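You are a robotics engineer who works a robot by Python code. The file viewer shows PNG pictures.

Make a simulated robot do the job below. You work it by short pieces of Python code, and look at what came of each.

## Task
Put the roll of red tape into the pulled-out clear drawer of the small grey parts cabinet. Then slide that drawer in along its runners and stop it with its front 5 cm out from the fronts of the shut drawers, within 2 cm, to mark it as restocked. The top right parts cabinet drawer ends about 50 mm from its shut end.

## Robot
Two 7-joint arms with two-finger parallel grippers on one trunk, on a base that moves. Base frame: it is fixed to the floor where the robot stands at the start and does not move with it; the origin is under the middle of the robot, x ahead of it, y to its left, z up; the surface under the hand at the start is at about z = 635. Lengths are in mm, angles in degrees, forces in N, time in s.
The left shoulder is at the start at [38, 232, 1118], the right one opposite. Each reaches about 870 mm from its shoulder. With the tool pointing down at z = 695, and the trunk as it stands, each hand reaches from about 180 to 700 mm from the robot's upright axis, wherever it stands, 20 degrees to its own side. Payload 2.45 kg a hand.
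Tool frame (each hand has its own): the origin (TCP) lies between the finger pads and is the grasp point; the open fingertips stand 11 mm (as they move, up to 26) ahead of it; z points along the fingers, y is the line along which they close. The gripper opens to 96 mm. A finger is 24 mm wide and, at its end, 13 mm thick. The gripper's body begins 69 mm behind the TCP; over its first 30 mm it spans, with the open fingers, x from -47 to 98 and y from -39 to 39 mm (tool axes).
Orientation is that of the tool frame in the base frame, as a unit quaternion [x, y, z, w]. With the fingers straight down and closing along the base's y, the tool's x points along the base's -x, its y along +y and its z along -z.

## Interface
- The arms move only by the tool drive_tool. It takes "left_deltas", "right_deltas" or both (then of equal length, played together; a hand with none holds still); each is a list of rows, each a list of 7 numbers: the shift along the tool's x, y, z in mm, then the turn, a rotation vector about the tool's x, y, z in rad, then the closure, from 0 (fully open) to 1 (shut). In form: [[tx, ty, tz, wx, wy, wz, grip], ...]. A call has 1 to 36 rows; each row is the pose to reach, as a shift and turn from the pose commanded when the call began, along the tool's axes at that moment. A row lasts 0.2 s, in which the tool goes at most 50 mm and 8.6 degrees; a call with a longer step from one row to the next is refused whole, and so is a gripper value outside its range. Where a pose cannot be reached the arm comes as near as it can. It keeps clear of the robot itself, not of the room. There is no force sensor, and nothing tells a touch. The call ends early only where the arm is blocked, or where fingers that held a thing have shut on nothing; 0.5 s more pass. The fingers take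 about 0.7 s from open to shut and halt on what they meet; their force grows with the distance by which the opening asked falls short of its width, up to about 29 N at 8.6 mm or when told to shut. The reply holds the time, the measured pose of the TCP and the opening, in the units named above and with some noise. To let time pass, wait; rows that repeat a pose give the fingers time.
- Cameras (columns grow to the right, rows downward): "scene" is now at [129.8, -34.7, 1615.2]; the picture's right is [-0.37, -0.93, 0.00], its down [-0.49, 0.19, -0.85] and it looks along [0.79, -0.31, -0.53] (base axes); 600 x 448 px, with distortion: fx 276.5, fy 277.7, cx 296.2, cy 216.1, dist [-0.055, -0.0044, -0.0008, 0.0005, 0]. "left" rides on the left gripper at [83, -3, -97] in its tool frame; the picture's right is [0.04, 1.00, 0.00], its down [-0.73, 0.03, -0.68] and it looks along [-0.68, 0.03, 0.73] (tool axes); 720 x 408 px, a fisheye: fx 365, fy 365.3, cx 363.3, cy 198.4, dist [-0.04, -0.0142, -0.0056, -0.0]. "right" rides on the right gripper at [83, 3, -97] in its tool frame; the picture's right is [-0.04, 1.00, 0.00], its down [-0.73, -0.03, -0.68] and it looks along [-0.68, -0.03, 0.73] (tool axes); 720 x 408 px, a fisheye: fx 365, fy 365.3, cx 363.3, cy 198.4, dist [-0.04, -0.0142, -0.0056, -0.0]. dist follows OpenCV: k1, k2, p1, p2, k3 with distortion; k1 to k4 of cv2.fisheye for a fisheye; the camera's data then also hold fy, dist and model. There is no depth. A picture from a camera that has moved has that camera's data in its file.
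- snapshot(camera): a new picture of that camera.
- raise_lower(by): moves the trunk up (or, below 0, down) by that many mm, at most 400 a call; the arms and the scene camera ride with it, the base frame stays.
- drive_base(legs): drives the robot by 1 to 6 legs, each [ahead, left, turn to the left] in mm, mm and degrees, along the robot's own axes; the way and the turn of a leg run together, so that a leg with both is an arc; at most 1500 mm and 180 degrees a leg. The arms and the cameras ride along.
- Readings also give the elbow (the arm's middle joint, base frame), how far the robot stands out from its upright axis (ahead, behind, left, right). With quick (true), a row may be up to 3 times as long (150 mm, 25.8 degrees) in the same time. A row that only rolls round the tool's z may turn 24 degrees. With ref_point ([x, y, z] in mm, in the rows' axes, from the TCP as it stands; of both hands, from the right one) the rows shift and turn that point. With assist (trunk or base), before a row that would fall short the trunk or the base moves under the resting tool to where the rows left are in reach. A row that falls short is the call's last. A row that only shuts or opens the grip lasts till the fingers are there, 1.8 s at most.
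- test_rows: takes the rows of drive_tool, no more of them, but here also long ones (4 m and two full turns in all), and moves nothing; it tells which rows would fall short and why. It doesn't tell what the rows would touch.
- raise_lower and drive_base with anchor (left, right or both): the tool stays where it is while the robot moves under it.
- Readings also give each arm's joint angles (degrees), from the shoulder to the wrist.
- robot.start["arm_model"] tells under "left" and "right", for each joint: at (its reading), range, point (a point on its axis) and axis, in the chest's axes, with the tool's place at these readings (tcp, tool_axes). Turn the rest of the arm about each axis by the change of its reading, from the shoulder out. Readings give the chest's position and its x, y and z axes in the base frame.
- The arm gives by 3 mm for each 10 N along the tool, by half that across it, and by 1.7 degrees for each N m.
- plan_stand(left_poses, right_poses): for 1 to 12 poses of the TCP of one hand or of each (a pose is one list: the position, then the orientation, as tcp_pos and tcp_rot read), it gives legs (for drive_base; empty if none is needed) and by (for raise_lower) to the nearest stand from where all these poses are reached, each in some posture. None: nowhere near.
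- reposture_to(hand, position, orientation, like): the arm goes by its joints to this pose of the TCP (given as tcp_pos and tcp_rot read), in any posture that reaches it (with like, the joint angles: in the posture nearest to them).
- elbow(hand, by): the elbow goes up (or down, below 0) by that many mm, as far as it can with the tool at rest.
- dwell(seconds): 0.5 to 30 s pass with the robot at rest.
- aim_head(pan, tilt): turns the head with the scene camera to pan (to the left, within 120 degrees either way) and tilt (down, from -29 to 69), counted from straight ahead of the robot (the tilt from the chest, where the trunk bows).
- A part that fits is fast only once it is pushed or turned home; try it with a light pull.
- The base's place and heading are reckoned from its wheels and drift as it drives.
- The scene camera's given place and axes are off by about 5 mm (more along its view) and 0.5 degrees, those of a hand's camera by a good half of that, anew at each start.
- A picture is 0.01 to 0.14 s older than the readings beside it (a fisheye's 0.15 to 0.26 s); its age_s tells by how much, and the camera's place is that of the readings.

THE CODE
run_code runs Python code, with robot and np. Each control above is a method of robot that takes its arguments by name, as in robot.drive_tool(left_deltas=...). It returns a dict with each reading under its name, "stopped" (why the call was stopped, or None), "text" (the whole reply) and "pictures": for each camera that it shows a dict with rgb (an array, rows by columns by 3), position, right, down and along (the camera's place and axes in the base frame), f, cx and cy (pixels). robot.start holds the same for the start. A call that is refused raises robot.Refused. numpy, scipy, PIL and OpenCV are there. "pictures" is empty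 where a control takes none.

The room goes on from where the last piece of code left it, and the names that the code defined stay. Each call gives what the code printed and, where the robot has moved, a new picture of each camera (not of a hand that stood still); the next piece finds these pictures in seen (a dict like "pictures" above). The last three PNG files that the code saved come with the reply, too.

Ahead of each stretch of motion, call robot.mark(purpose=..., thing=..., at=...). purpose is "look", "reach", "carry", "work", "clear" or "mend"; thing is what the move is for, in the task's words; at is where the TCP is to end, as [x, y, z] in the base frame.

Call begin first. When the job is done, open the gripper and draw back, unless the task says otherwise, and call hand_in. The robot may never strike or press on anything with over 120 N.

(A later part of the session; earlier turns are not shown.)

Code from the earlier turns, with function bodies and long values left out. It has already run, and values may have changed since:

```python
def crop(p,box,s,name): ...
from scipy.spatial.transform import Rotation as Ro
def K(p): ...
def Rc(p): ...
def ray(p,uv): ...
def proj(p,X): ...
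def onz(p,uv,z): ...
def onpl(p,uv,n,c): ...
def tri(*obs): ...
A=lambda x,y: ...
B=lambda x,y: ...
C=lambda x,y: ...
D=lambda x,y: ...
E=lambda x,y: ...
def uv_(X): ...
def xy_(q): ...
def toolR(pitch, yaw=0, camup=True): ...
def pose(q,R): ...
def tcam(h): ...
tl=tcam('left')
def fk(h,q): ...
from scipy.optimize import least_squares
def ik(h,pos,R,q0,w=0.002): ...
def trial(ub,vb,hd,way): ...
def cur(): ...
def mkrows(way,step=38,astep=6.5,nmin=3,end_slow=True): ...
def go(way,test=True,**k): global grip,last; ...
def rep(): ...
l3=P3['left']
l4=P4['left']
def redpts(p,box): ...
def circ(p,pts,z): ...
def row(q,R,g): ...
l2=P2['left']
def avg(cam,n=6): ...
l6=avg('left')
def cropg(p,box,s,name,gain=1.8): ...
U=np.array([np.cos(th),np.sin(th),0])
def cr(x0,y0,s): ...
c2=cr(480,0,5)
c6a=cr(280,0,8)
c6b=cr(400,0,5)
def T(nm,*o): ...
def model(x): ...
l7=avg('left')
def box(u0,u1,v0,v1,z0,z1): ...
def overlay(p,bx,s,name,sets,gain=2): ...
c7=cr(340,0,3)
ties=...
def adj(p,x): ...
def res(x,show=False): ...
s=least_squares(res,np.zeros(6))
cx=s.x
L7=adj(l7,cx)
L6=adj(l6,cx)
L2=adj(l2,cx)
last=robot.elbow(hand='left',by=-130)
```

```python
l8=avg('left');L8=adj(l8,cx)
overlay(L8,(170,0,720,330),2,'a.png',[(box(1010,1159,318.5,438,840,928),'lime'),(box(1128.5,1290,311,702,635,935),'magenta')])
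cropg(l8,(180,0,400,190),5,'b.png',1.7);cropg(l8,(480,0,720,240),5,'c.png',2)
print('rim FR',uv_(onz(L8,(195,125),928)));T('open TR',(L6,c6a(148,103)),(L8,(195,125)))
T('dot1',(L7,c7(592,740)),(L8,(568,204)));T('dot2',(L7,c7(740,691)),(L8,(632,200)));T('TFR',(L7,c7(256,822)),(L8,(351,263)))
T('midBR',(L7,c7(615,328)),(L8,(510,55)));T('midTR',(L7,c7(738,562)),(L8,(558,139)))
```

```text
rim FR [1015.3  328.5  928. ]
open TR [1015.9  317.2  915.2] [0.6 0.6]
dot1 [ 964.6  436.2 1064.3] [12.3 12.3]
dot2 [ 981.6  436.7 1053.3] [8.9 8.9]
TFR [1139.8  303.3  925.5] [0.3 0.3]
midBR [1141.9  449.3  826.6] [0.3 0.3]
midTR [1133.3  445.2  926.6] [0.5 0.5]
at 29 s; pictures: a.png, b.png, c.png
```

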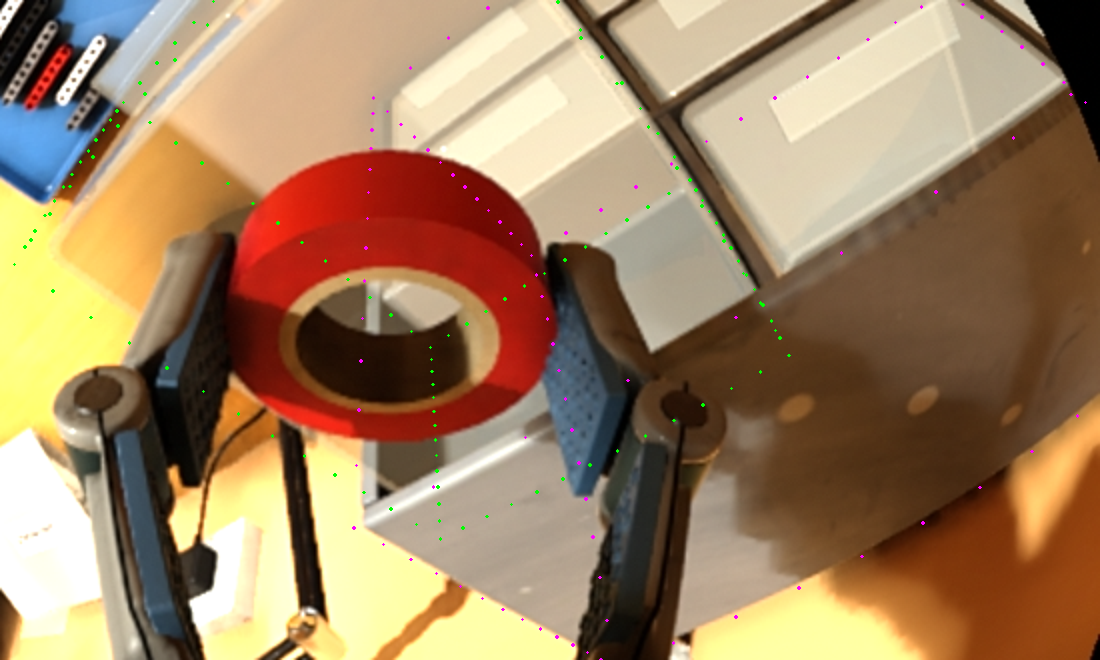

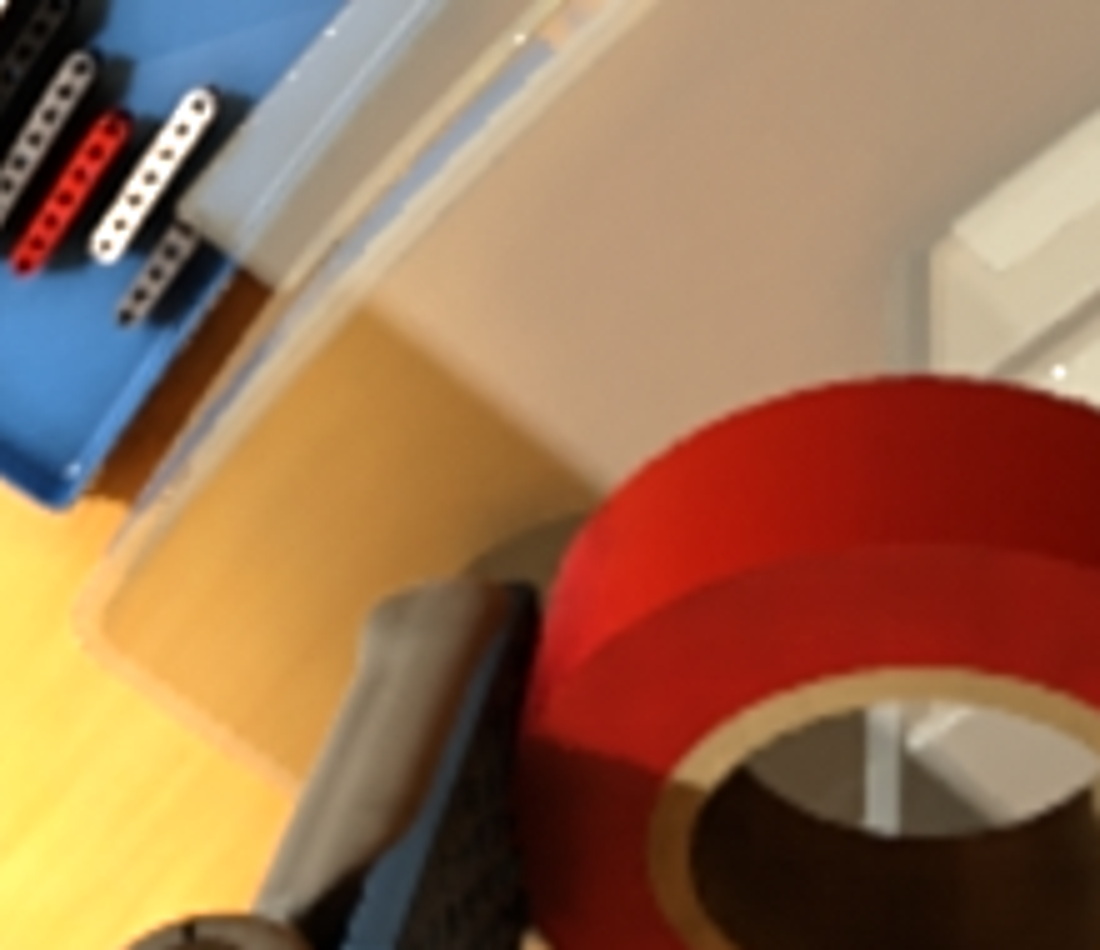

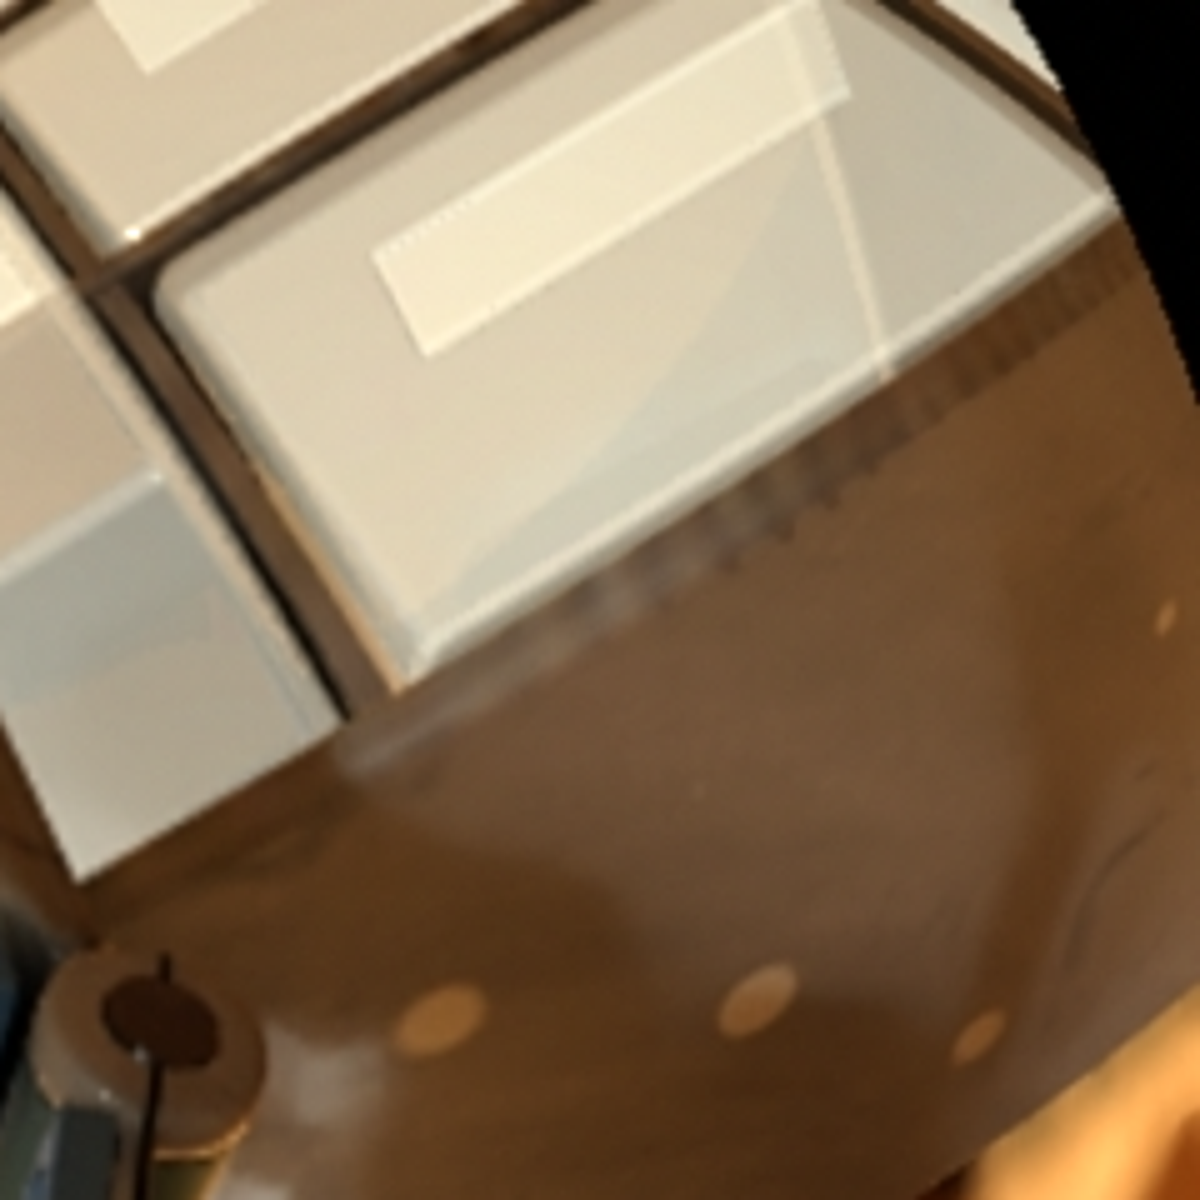

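```python
c8b=cr(180,0,5);c8c=cr(480,0,5)
for nm,q2,q7,q8 in [('dot2',c2(719,216),c7(740,691),c8c(440,1020)),('dot3',c2(815,246),c7(877,676),c8c(759,1000)),('dot4',c2(904,308),c7(981,684),c8c(978,1037)),('TFR',c2(402,272),c7(256,822),(351,262.5)),('midTR',c2(688,92),c7(738,562),c8c(398,694)),('floor back L',c2(565,88),c7(608,412),c8c(160,476))]:
    T(nm+' 2-8',(L2,q2),(L8,q8));T(nm+' 2-7',(L2,q2),(L7,q7))
print('cam',uv_(L8['position']))
for z in (916,920,924,928):
    print(z,'outer front',[uv_(onz(L8,c8b(*q),z))[:2] for q in [(68,625),(200,440),(340,280),(615,5)]],'outer right',uv_(onz(L8,c8b(290,800),z))[:2],'left',[uv_(onz(L8,c8c(*q),z))[:2] for q in [(345,718),(85,295)]], 'L6',uv_(onz(L6,c6a(140,95),z))[:2],uv_(onz(L6,c6a(1085,128),z))[:2])
for z in (832,836,840,844):
    print(z,'floor FR inner',uv_(onz(L8,c8b(370,300),z)),uv_(onz(L8,c8b(600,492),z)),'bottom front outer',uv_(onz(L8,c8b(540,5),z)),uv_(onz(L8,c8b(330,232),z)),'L7',uv_(onz(L7,c7(352,8),z)),'backL',uv_(onz(L8,c8c(160,476),z)))
```

```text
dot2 2-8 [1171.   433.2  935.5] [0.1 0.1]
dot2 2-7 [1170.8  433.   935.4] [0.3 0.3]
dot3 2-8 [1201.2  471.7  936.4] [0.4 0.4]
dot3 2-7 [1201.6  472.   935.8] [0.4 0.4]
dot4 2-8 [1245.8  508.8  936.4] [0.9 0.9]
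dot4 2-7 [1246.8  510.   935.6] [0.4 0.4]
TFR 2-8 [1130.4  311.6  932.7] [1. 1.]
TFR 2-7 [1128.4  310.7  933.6] [0.3 0.3]
midTR 2-8 [1132.1  444.8  926.6] [1. 1.]
midTR 2-7 [1131.9  445.   926.6] [1.1 1.1]
floor back L 2-8 [1156.7  433.9  844.5] [1.1 1.1]
floor back L 2-7 [1156.7  434.3  840.9] [0.9 0.9]
cam [1004.8  440.1 1050.2]
916 outer front [array([1015.4,  317. ]), array([1014.5,  344. ]), array([1014.9,  365.3]), array([1015.7,  398.5])] outer right [1045.1  314.7] left [array([1143.3,  439.4]), array([1084.9,  440. ])] L6 [1013.7  316.5] [1014.1  438.7]
920 outer front [array([1015.1,  320.7]), array([1014.3,  346.9]), array([1014.6,  367.5]), array([1015.3,  399.7])] outer right [1043.9  318.4] left [array([1139.2,  439.4]), array([1082.5,  440. ])] L6 [1012.1  317.2] [1012.5  438. ]
924 outer front [array([1014.8,  324.4]), array([1014. ,  349.8]), array([1014.3,  369.8]), array([1015. ,  400.9])] outer right [1042.7  322.2] left [array([1135.1,  439.4]), array([1080.1,  440. ])] L6 [1010.5  317.9] [1010.9  437.3]
928 outer front [array([1014.4,  328. ]), array([1013.7,  352.6]), array([1014.,  372.]), array([1014.7,  402.2])] outer right [1041.5  325.9] left [array([1131. ,  439.4]), array([1077.8,  440. ])] L6 [1009.   318.6] [1009.4  436.7]
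832 floor FR inner [1026.3  318.9  832. ] [1069.6  317.7  832. ] bottom front outer [1015.6  366.1  832. ] [1015.7  323.3  832. ] L7 [1014.3  438.6  832. ] backL [1167.4  433.8  832. ]
836 floor FR inner [1025.9  321.1  836. ] [1068.4  319.9  836. ] bottom front outer [1015.4  367.5  836. ] [1015.5  325.5  836. ] L7 [1012.8  438.6  836. ] backL [1164.4  434.   836. ]
840 floor FR inner [1025.5  323.4  840. ] [1067.2  322.1  840. ] bottom front outer [1015.2  368.9  840. ] [1015.3  327.6  840. ] L7 [1011.4  438.6  840. ] backL [1161.4  434.1  840. ]
844 floor FR inner [1025.1  325.6  844. ] [1066.   324.4  844. ] bottom front outer [1015.   370.2  844. ] [1015.1  329.7  844. ] L7 [1009.9  438.6  844. ] backL [1158.5  434.2  844. ]
at 29 s; pictures: none, as the robot has not moved
```

```python
robot.mark(purpose="carry",thing="roll of red tape",at=[float(x) for x in xy_([1073,379,872])])
way=[([1073,379,935],toolR(86,-45,False),1),([1073,379,872],toolR(86,-45,False),1)]
go(way,step=16)
```

```text
t 30.7 tcp [1073.   379.3  870.5] pitch 85.8 yaw -44.8 roll 0.1 gap 60.1 q [16.9, 50.3, -22.6, 70.5, 54.2, -73.0, -3.7] elb [ 810.3  572.4 1168. ] stopped None | head pan, tilt: [47.9, 46.0]
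at 31 s; pictures: scene, left
```

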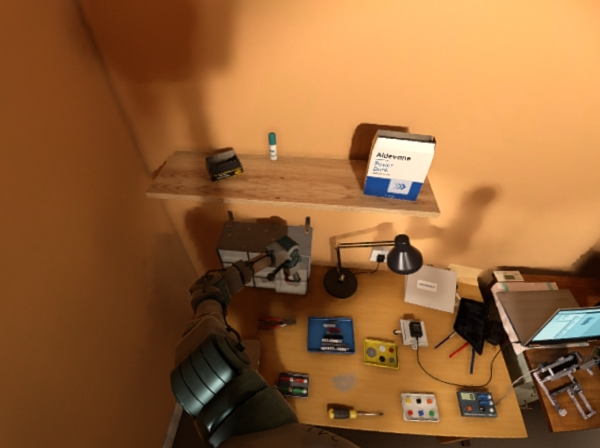

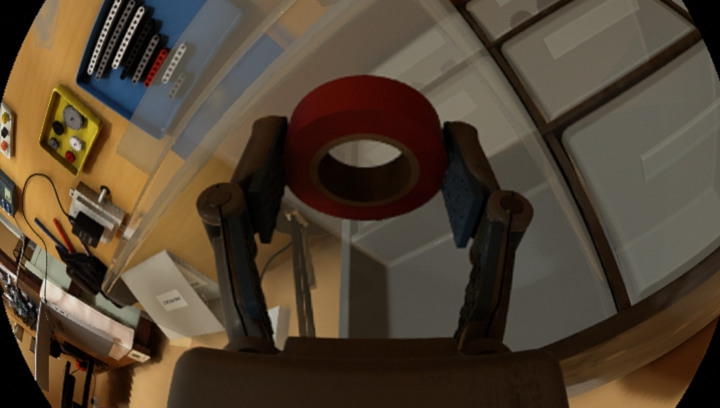

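```python
l9=avg('left');L9=adj(l9,cx)
cropg(l9,(80,0,360,310),3.5,'a.png',2)
T('lip corner',(L8,c8b(178,210)),(L9,(116,151)));T('rim FR',(L8,c8b(68,625)),(L9,(100,290)))
robot.mark(purpose="clear",thing="roll of red tape",at=[float(x) for x in xy_([1073,379,962])])
Rg=cur()[1];p=uv_(cur()[0])
rows=[row(p,Rg,0.26)]+[row([1073,379,z],Rg,0.26) for z in (878,893,913,935,952,962)]
rows[0][:6]=[0]*6
last=robot.drive_tool(left_deltas=rows);grip=0.26;rep()
```

```text
lip corner [998.5 343.8 886.2] [0.3 0.3]
rim FR [1014.3  322.4  921.8] [0.6 0.6]
t 32.7 tcp [1073.7  377.6  961.6] pitch 85.7 yaw -44.7 roll 0.3 gap 71.2 q [16.6, 57.8, -18.5, 83.5, 59.0, -83.0, 1.9] elb [ 823.1  601.2 1202. ] stopped None | head pan, tilt: [47.9, 46.0]
at 33 s; pictures: scene, left, a.png
```

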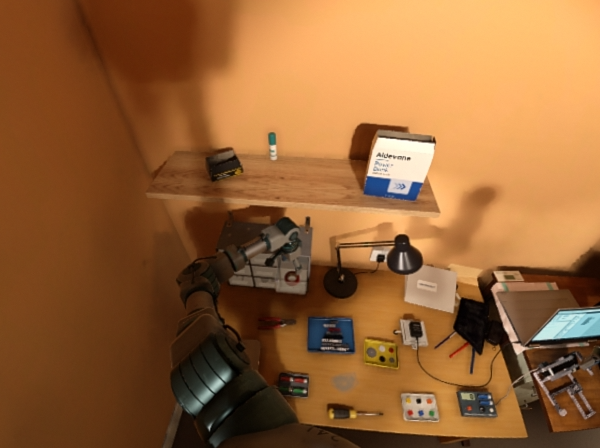

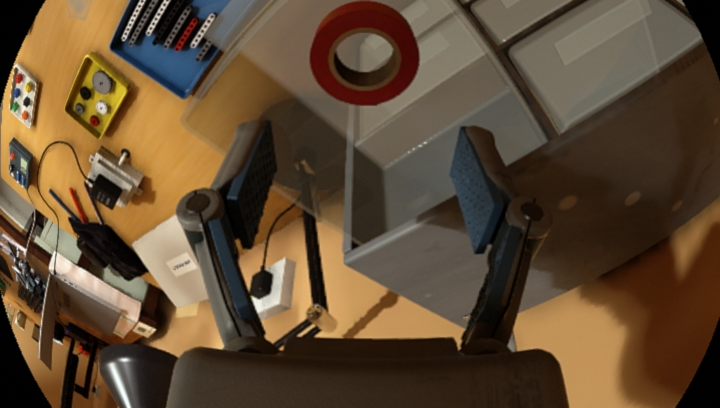

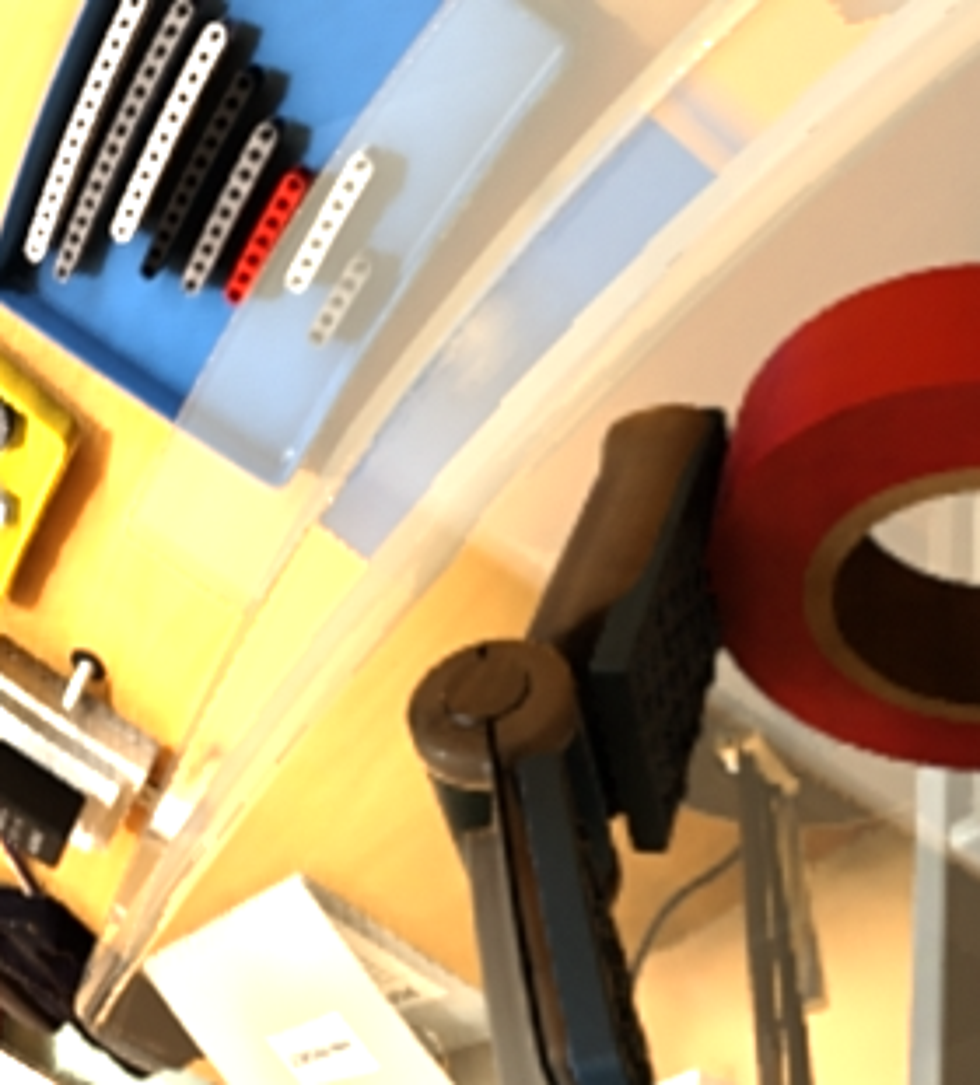

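```python
robot.mark(purpose="reach",thing="pulled-out clear drawer",at=[float(x) for x in xy_([975,379,890])])
way=[([1020,379,969],toolR(83,-26,False),0.7),([972,379,950],toolR(80,-8,False),1),([966,379,915],toolR(78,0,False),1),([975,379,890],toolR(78,0,False),1)]
rows,path=mkrows(way,step=30);t=robot.test_rows(left_deltas=rows);print(t['text'],path)
if 'every row' in t['text']: go(way,step=30)
```

```text
every row is in reach [[1066.1  377.9  964.1]
 [1051.3  378.4  967.3]
 [1033.2  378.9  968.8]
 [1015.3  379.   968.8]
 [ 995.5  379.   964.8]
 [ 978.2  379.   956.4]
 [ 969.7  379.   943.6]
 [ 966.   379.   917.7]
 [ 970.4  379.   898.7]
 [ 975.   379.   890. ]]
t 35.0 tcp [973.6 379.5 890.2] pitch 78.0 yaw -0.4 roll -0.4 gap 0.0 q [-7.0, 51.3, -11.1, 102.8, 37.5, -76.3, 61.1] elb [ 751.4  640.6 1156.8] stopped None | head pan, tilt: [47.9, 46.0]
at 35 s; pictures: scene, left
```

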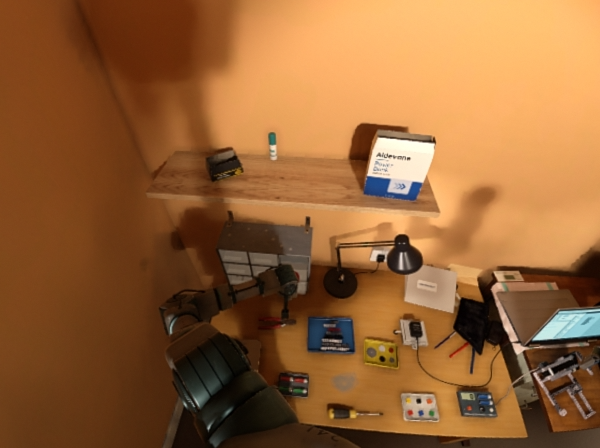

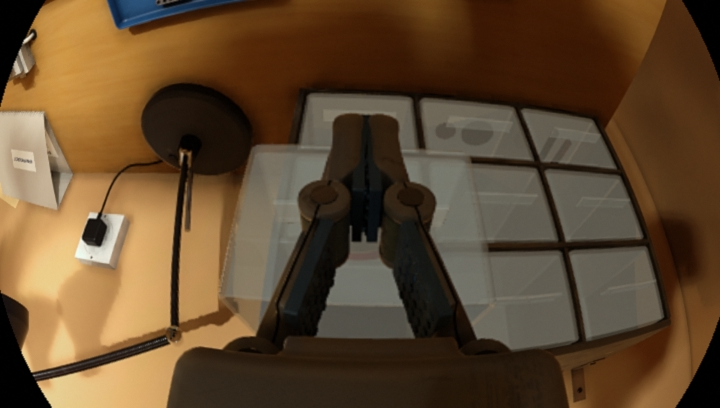

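```python
l10=avg('left');L10=adj(l10,cx)
cropg(l10,(200,120,520,350),4,'a.png',2.2);cropg(l10,(440,80,690,380),4,'b.png',2.2)
T('cross12',(L6,c6b(430,391)),(L10,(563,245)));T('cross23',(L6,c6b(352,240)),(L10,(538,164)))
T('left TL',(L6,c6b(895,637)),(L10,(663,318)));T('mid TL',(L6,c6b(505,585)),(L10,(578,340)))
T('open TR',(L6,c6a(142,97)),(L10,(219,296)));T('open TL',(L6,c6a(1084,130)),(L10,(497,301)));T('open TR8',(L8,c8b(68,625)),(L10,(219,296)))
```

```text
cross12 [1134.8  570.3  829.9] [0.6 0.6]
cross23 [1135.4  570.2  731.7] [0.7 0.7]
left TL [1137.1  696.4  921.4] [1.3 1.3]
mid TL [1136.   566.5  921.9] [0.5 0.5]
open TR [1012.2  319.5  922.2] [1.7 1.7]
open TL [1012.2  437.8  921.3] [0.1 0.1]
open TR8 [1015.   320.7  921. ] [0.7 0.7]
at 35 s; pictures: a.png, b.png
```

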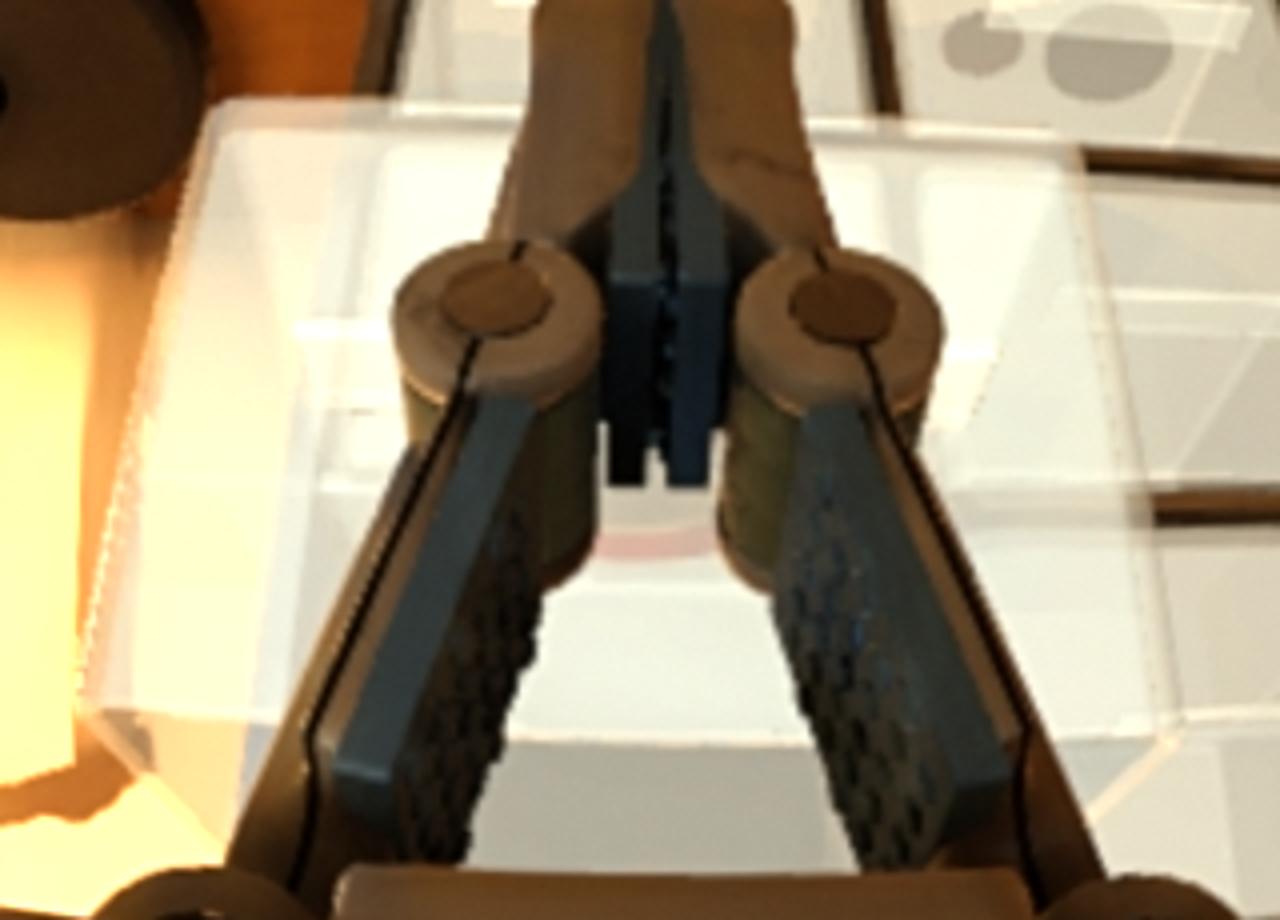

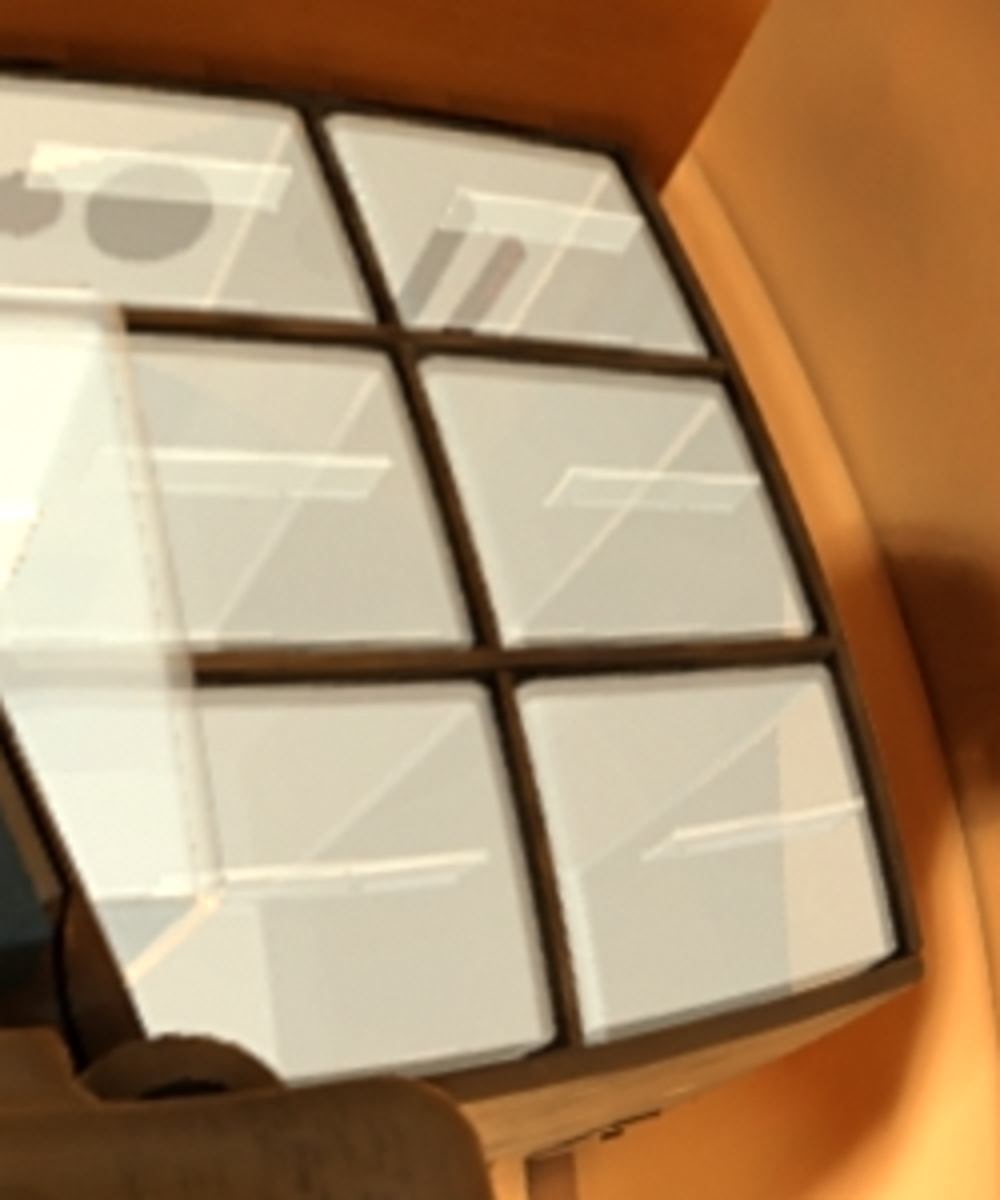

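```python
robot.mark(purpose="work",thing="pulled-out clear drawer",at=[float(x) for x in xy_([1054.5,379,890])])
way=[([1054.5,379,890],toolR(78,0,False),1)]
rows,path=mkrows(way,step=9);t=robot.test_rows(left_deltas=rows);print(t['text'],path[:,0])
if 'every row' in t['text']: go(way,step=9)
l11=avg('left');L11=adj(l11,cx)
cropg(l11,(200,120,520,350),4,'a.png',2.0)
```

```text
every row is in reach [ 977.1  984.1  992.9 1001.7 1010.5 1019.3 1028.1 1036.9 1045.7 1051.6
 1054.5]
t 37.6 tcp [1053.5  382.4  892.1] pitch 78.0 yaw 0.0 roll 0.3 gap 0.0 q [6.3, 49.7, -13.6, 86.1, 40.7, -75.5, 50.1] elb [ 782.1  599.5 1152.1] stopped None | head pan, tilt: [47.9, 46.0]
at 38 s; pictures: scene, left, a.png
```

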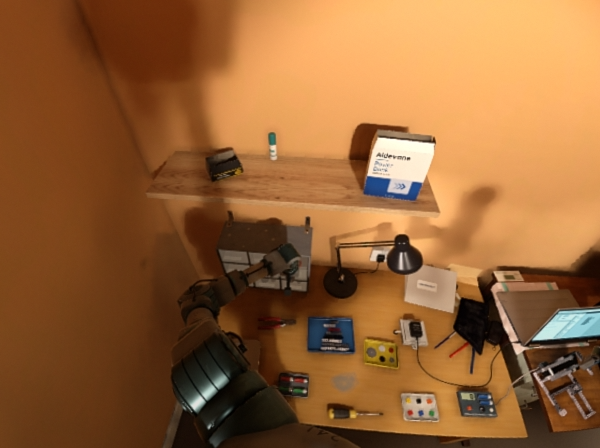

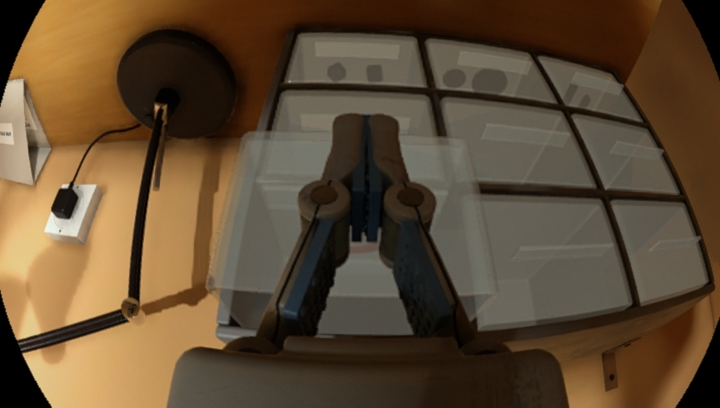

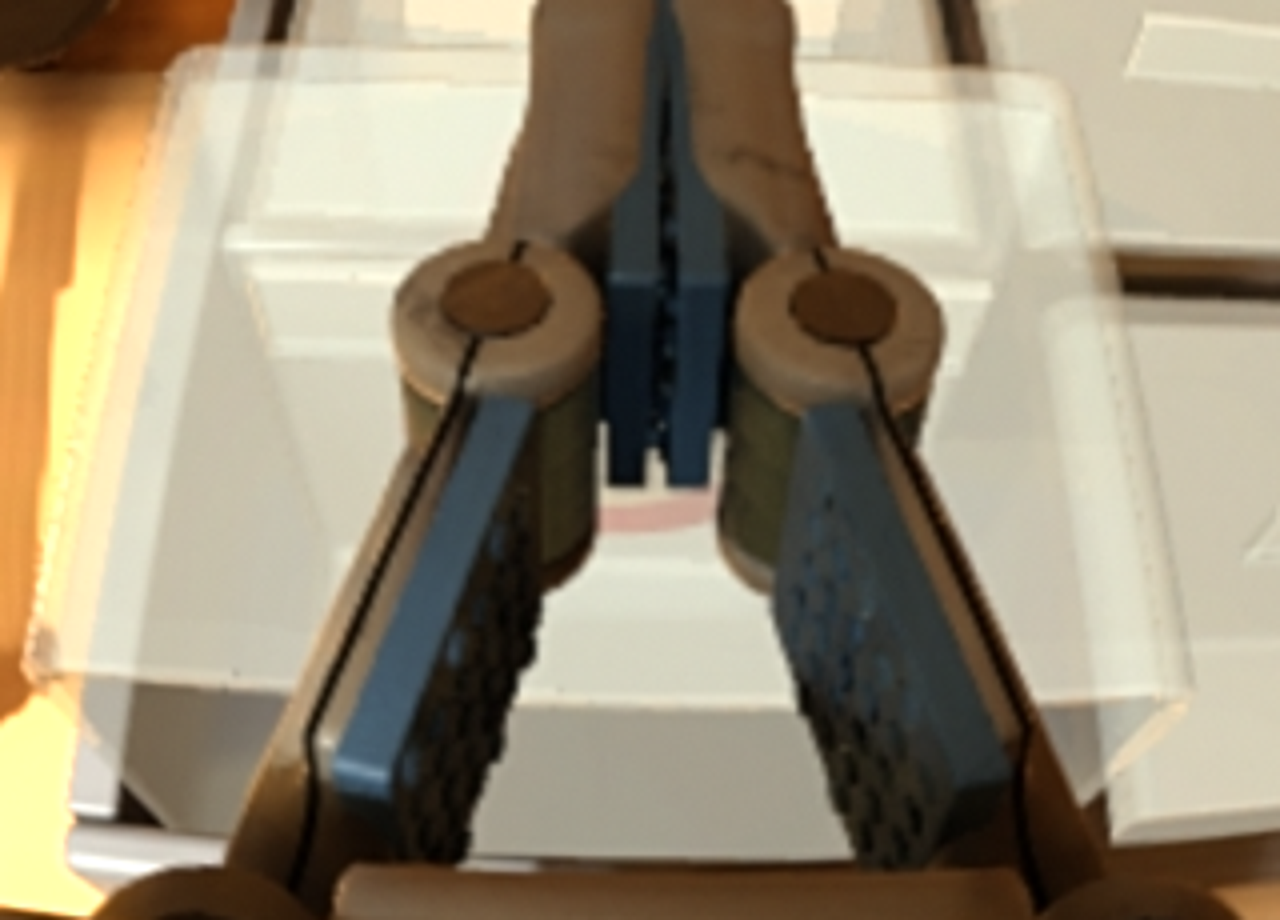

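```python
ca=cr(200,120,4)
for uu in (1010,1013,1016):
    a,b,c=[uv_(onpl(L10,ca(*q),U,uu)) for q in [(74,705),(1186,725),(400,98)]];print('before',uu,'width',b[1]-a[1],'z',a[2],b[2],c[2])
for uu in (1078,1082,1086):
    a,b,c=[uv_(onpl(L11,ca(*q),U,uu)) for q in [(22,665),(1196,695),(400,45)]];print('after',uu,'width',b[1]-a[1],'z',a[2],b[2],c[2])
for uu in (1128,1132,1136):
    a,b=[uv_(onpl(L11,q,U,uu)) for q in [ca(1108,825),(634,304)]];print('shut',uu,'width',b[1]-a[1],'z',a[2],b[2])
T('cross12',(L10,(565,245)),(L11,(604,194)));T('mid TL',(L10,(578.5,339)),(L11,(634,304)))
```

```text
before 1010 width 114.82629674566181 z 923.0676082311064 921.9294196519197 838.8420139669639
before 1013 width 117.34931716392691 z 922.0776059284128 920.9144085045058 836.0013650781523
before 1016 width 119.87233758219196 z 921.0876036257192 919.8993973570919 833.1607161893406
after 1078 width 111.2103366810897 z 924.757815072937 924.9264789156992 843.6520211093731
after 1082 width 114.8224093261502 z 923.3137069074577 923.4878488925476 839.5736252645768
after 1086 width 118.43448197121063 z 921.8695987419784 922.0492188693961 835.4952294197803
shut 1128 width 117.14296560297805 z 924.2840624435454 924.7086370810215
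shut 1132 width 119.84906392233847 z 923.246011202233 923.6803938611041
shut 1136 width 122.5551622416989 z 922.2079599609207 922.6521506411868
cross12 [1140.8  576.6  827.4] [0.5 0.5]
mid TL [1132.5  564.3  922.6] [0.9 0.9]
at 38 s; pictures: none, as the robot has not moved
```

```python
robot.mark(purpose="clear",thing="pulled-out clear drawer",at=[float(x) for x in xy_([955,380,965])])
way=[([1020,381,897],toolR(78,0,False),0.8),([955,380,965],toolR(78,0,False),0)]
rows,path=mkrows(way,step=30);t=robot.test_rows(left_deltas=rows);print(t['text'])
if 'every row' in t['text']: go(way,step=30)
l12=avg('left');L12=adj(l12,cx)
cropg(l12,(250,50,490,260),5,'a.png',2.0)
s12=avg('scene');crop(s12,(140,110,540,448),3,'b.png')
```

```text
every row is in reach
t 39.5 tcp [957.  376.4 964.3] pitch 78.1 yaw 0.3 roll -0.3 gap 95.8 q [-9.8, 56.3, -4.8, 115.5, 42.3, -86.1, 66.7] elb [ 758.2  656.7 1184.3] stopped None | head pan, tilt: [47.9, 46.0]
at 39 s; pictures: scene, left, a.png, b.png
```

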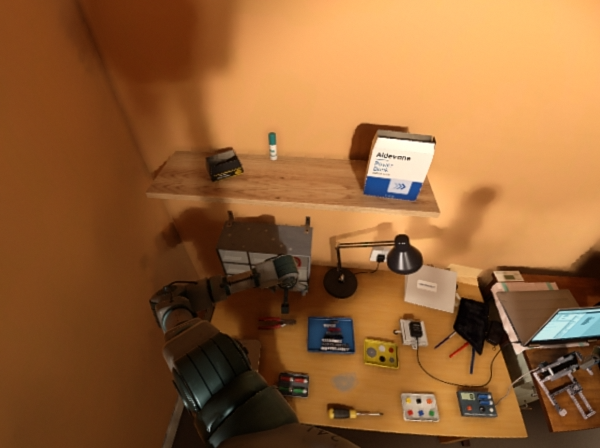

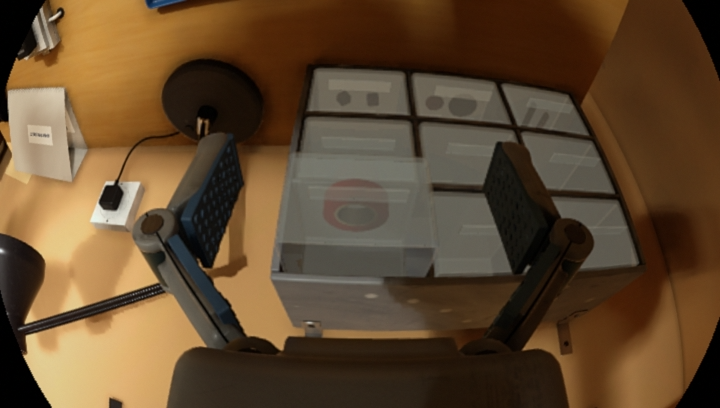

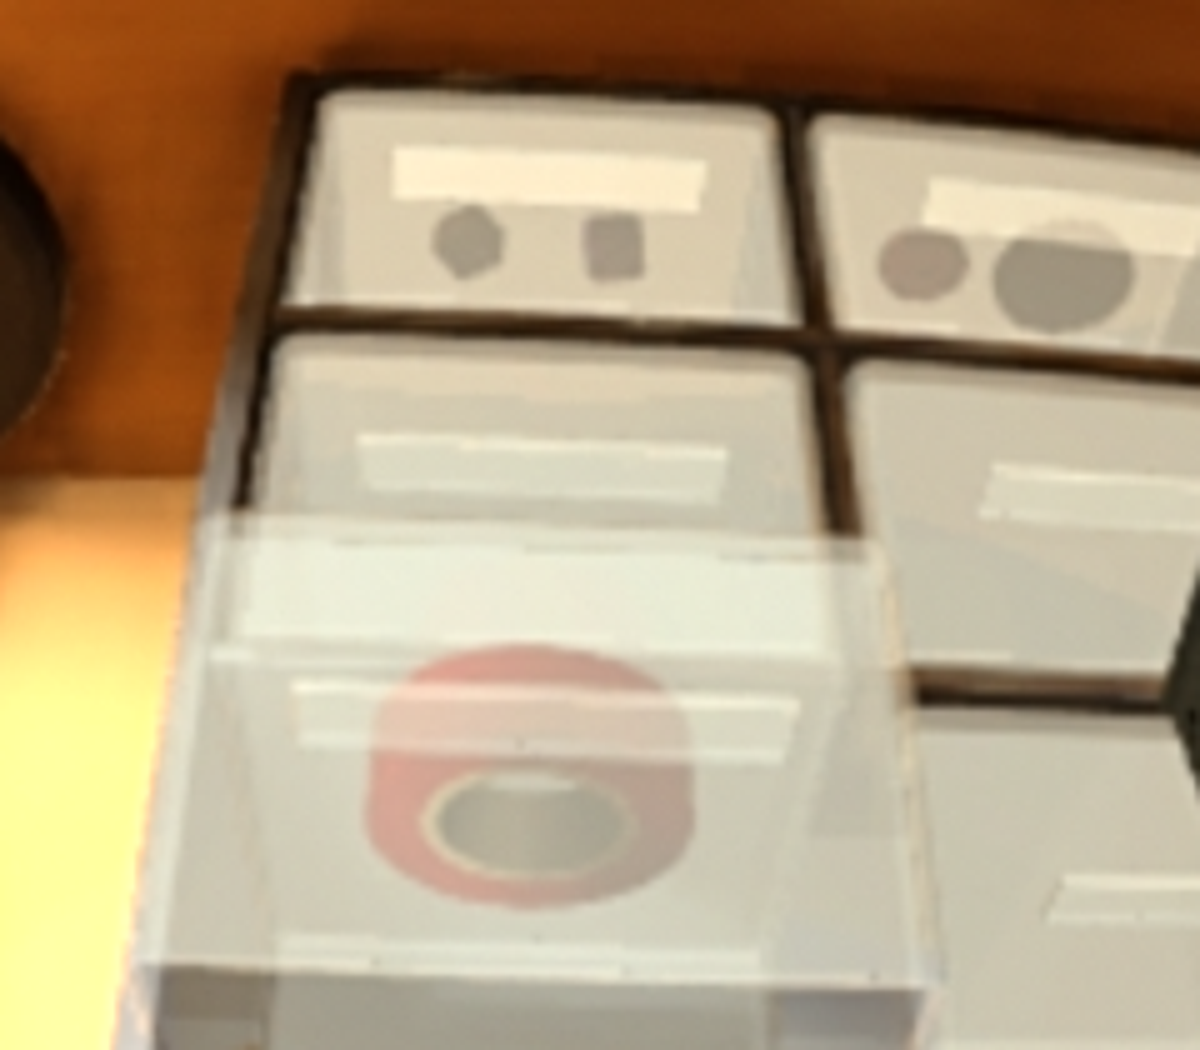

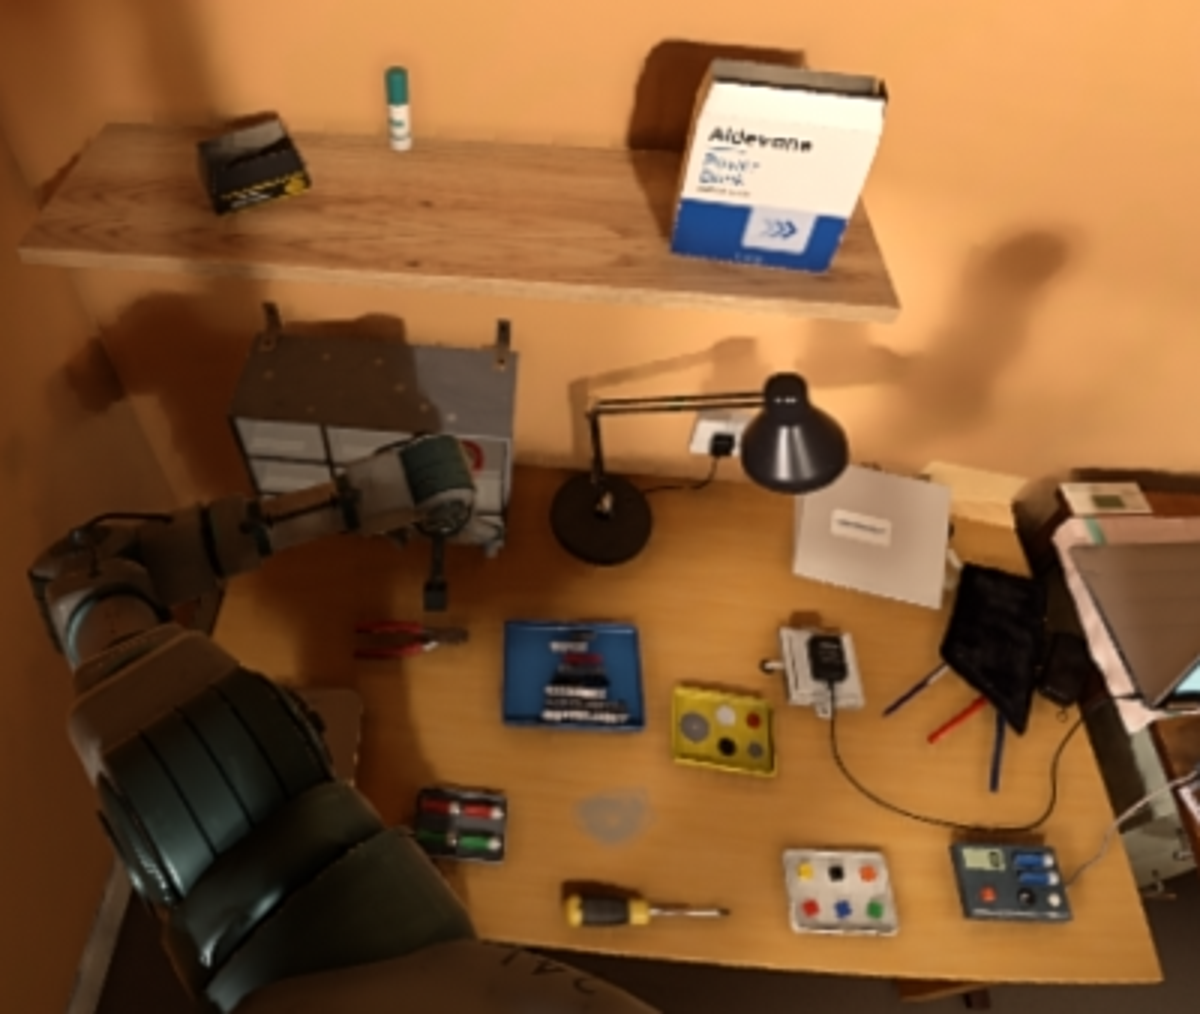

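```python
cb=cr(250,50,5)
for z in (922,925):
    a=uv_(onz(L12,cb(850,980),z));b=uv_(onz(L12,(450,272.5),z));print('rim',a,b,b[0]-a[0])
for z in (835,839):
    a=uv_(onz(L12,cb(840,536),z));b=uv_(onz(L12,cb(1000,706),z));print('bottom',a,b,b[0]-a[0])
a=uv_(onz(L12,cb(760,698),884));b=uv_(onz(L12,cb(1110,877),884));print('lip',b[0]-a[0])
```

```text
rim [1085.1  423.   922. ] [1134.   458.8  922. ] 48.91668386793458
rim [1079.4  421.7  925. ] [1127.1  456.7  925. ] 47.70108243810887
bottom [1087.6  428.7  835. ] [1134.6  468.8  835. ] 47.06020391337643
bottom [1083.1  427.6  839. ] [1129.3  466.9  839. ] 46.153989575062724
lip 48.22040124820842
at 39 s; pictures: none, as the robot has not moved
```

Request:
hand_in()

```text
Handed in.
```

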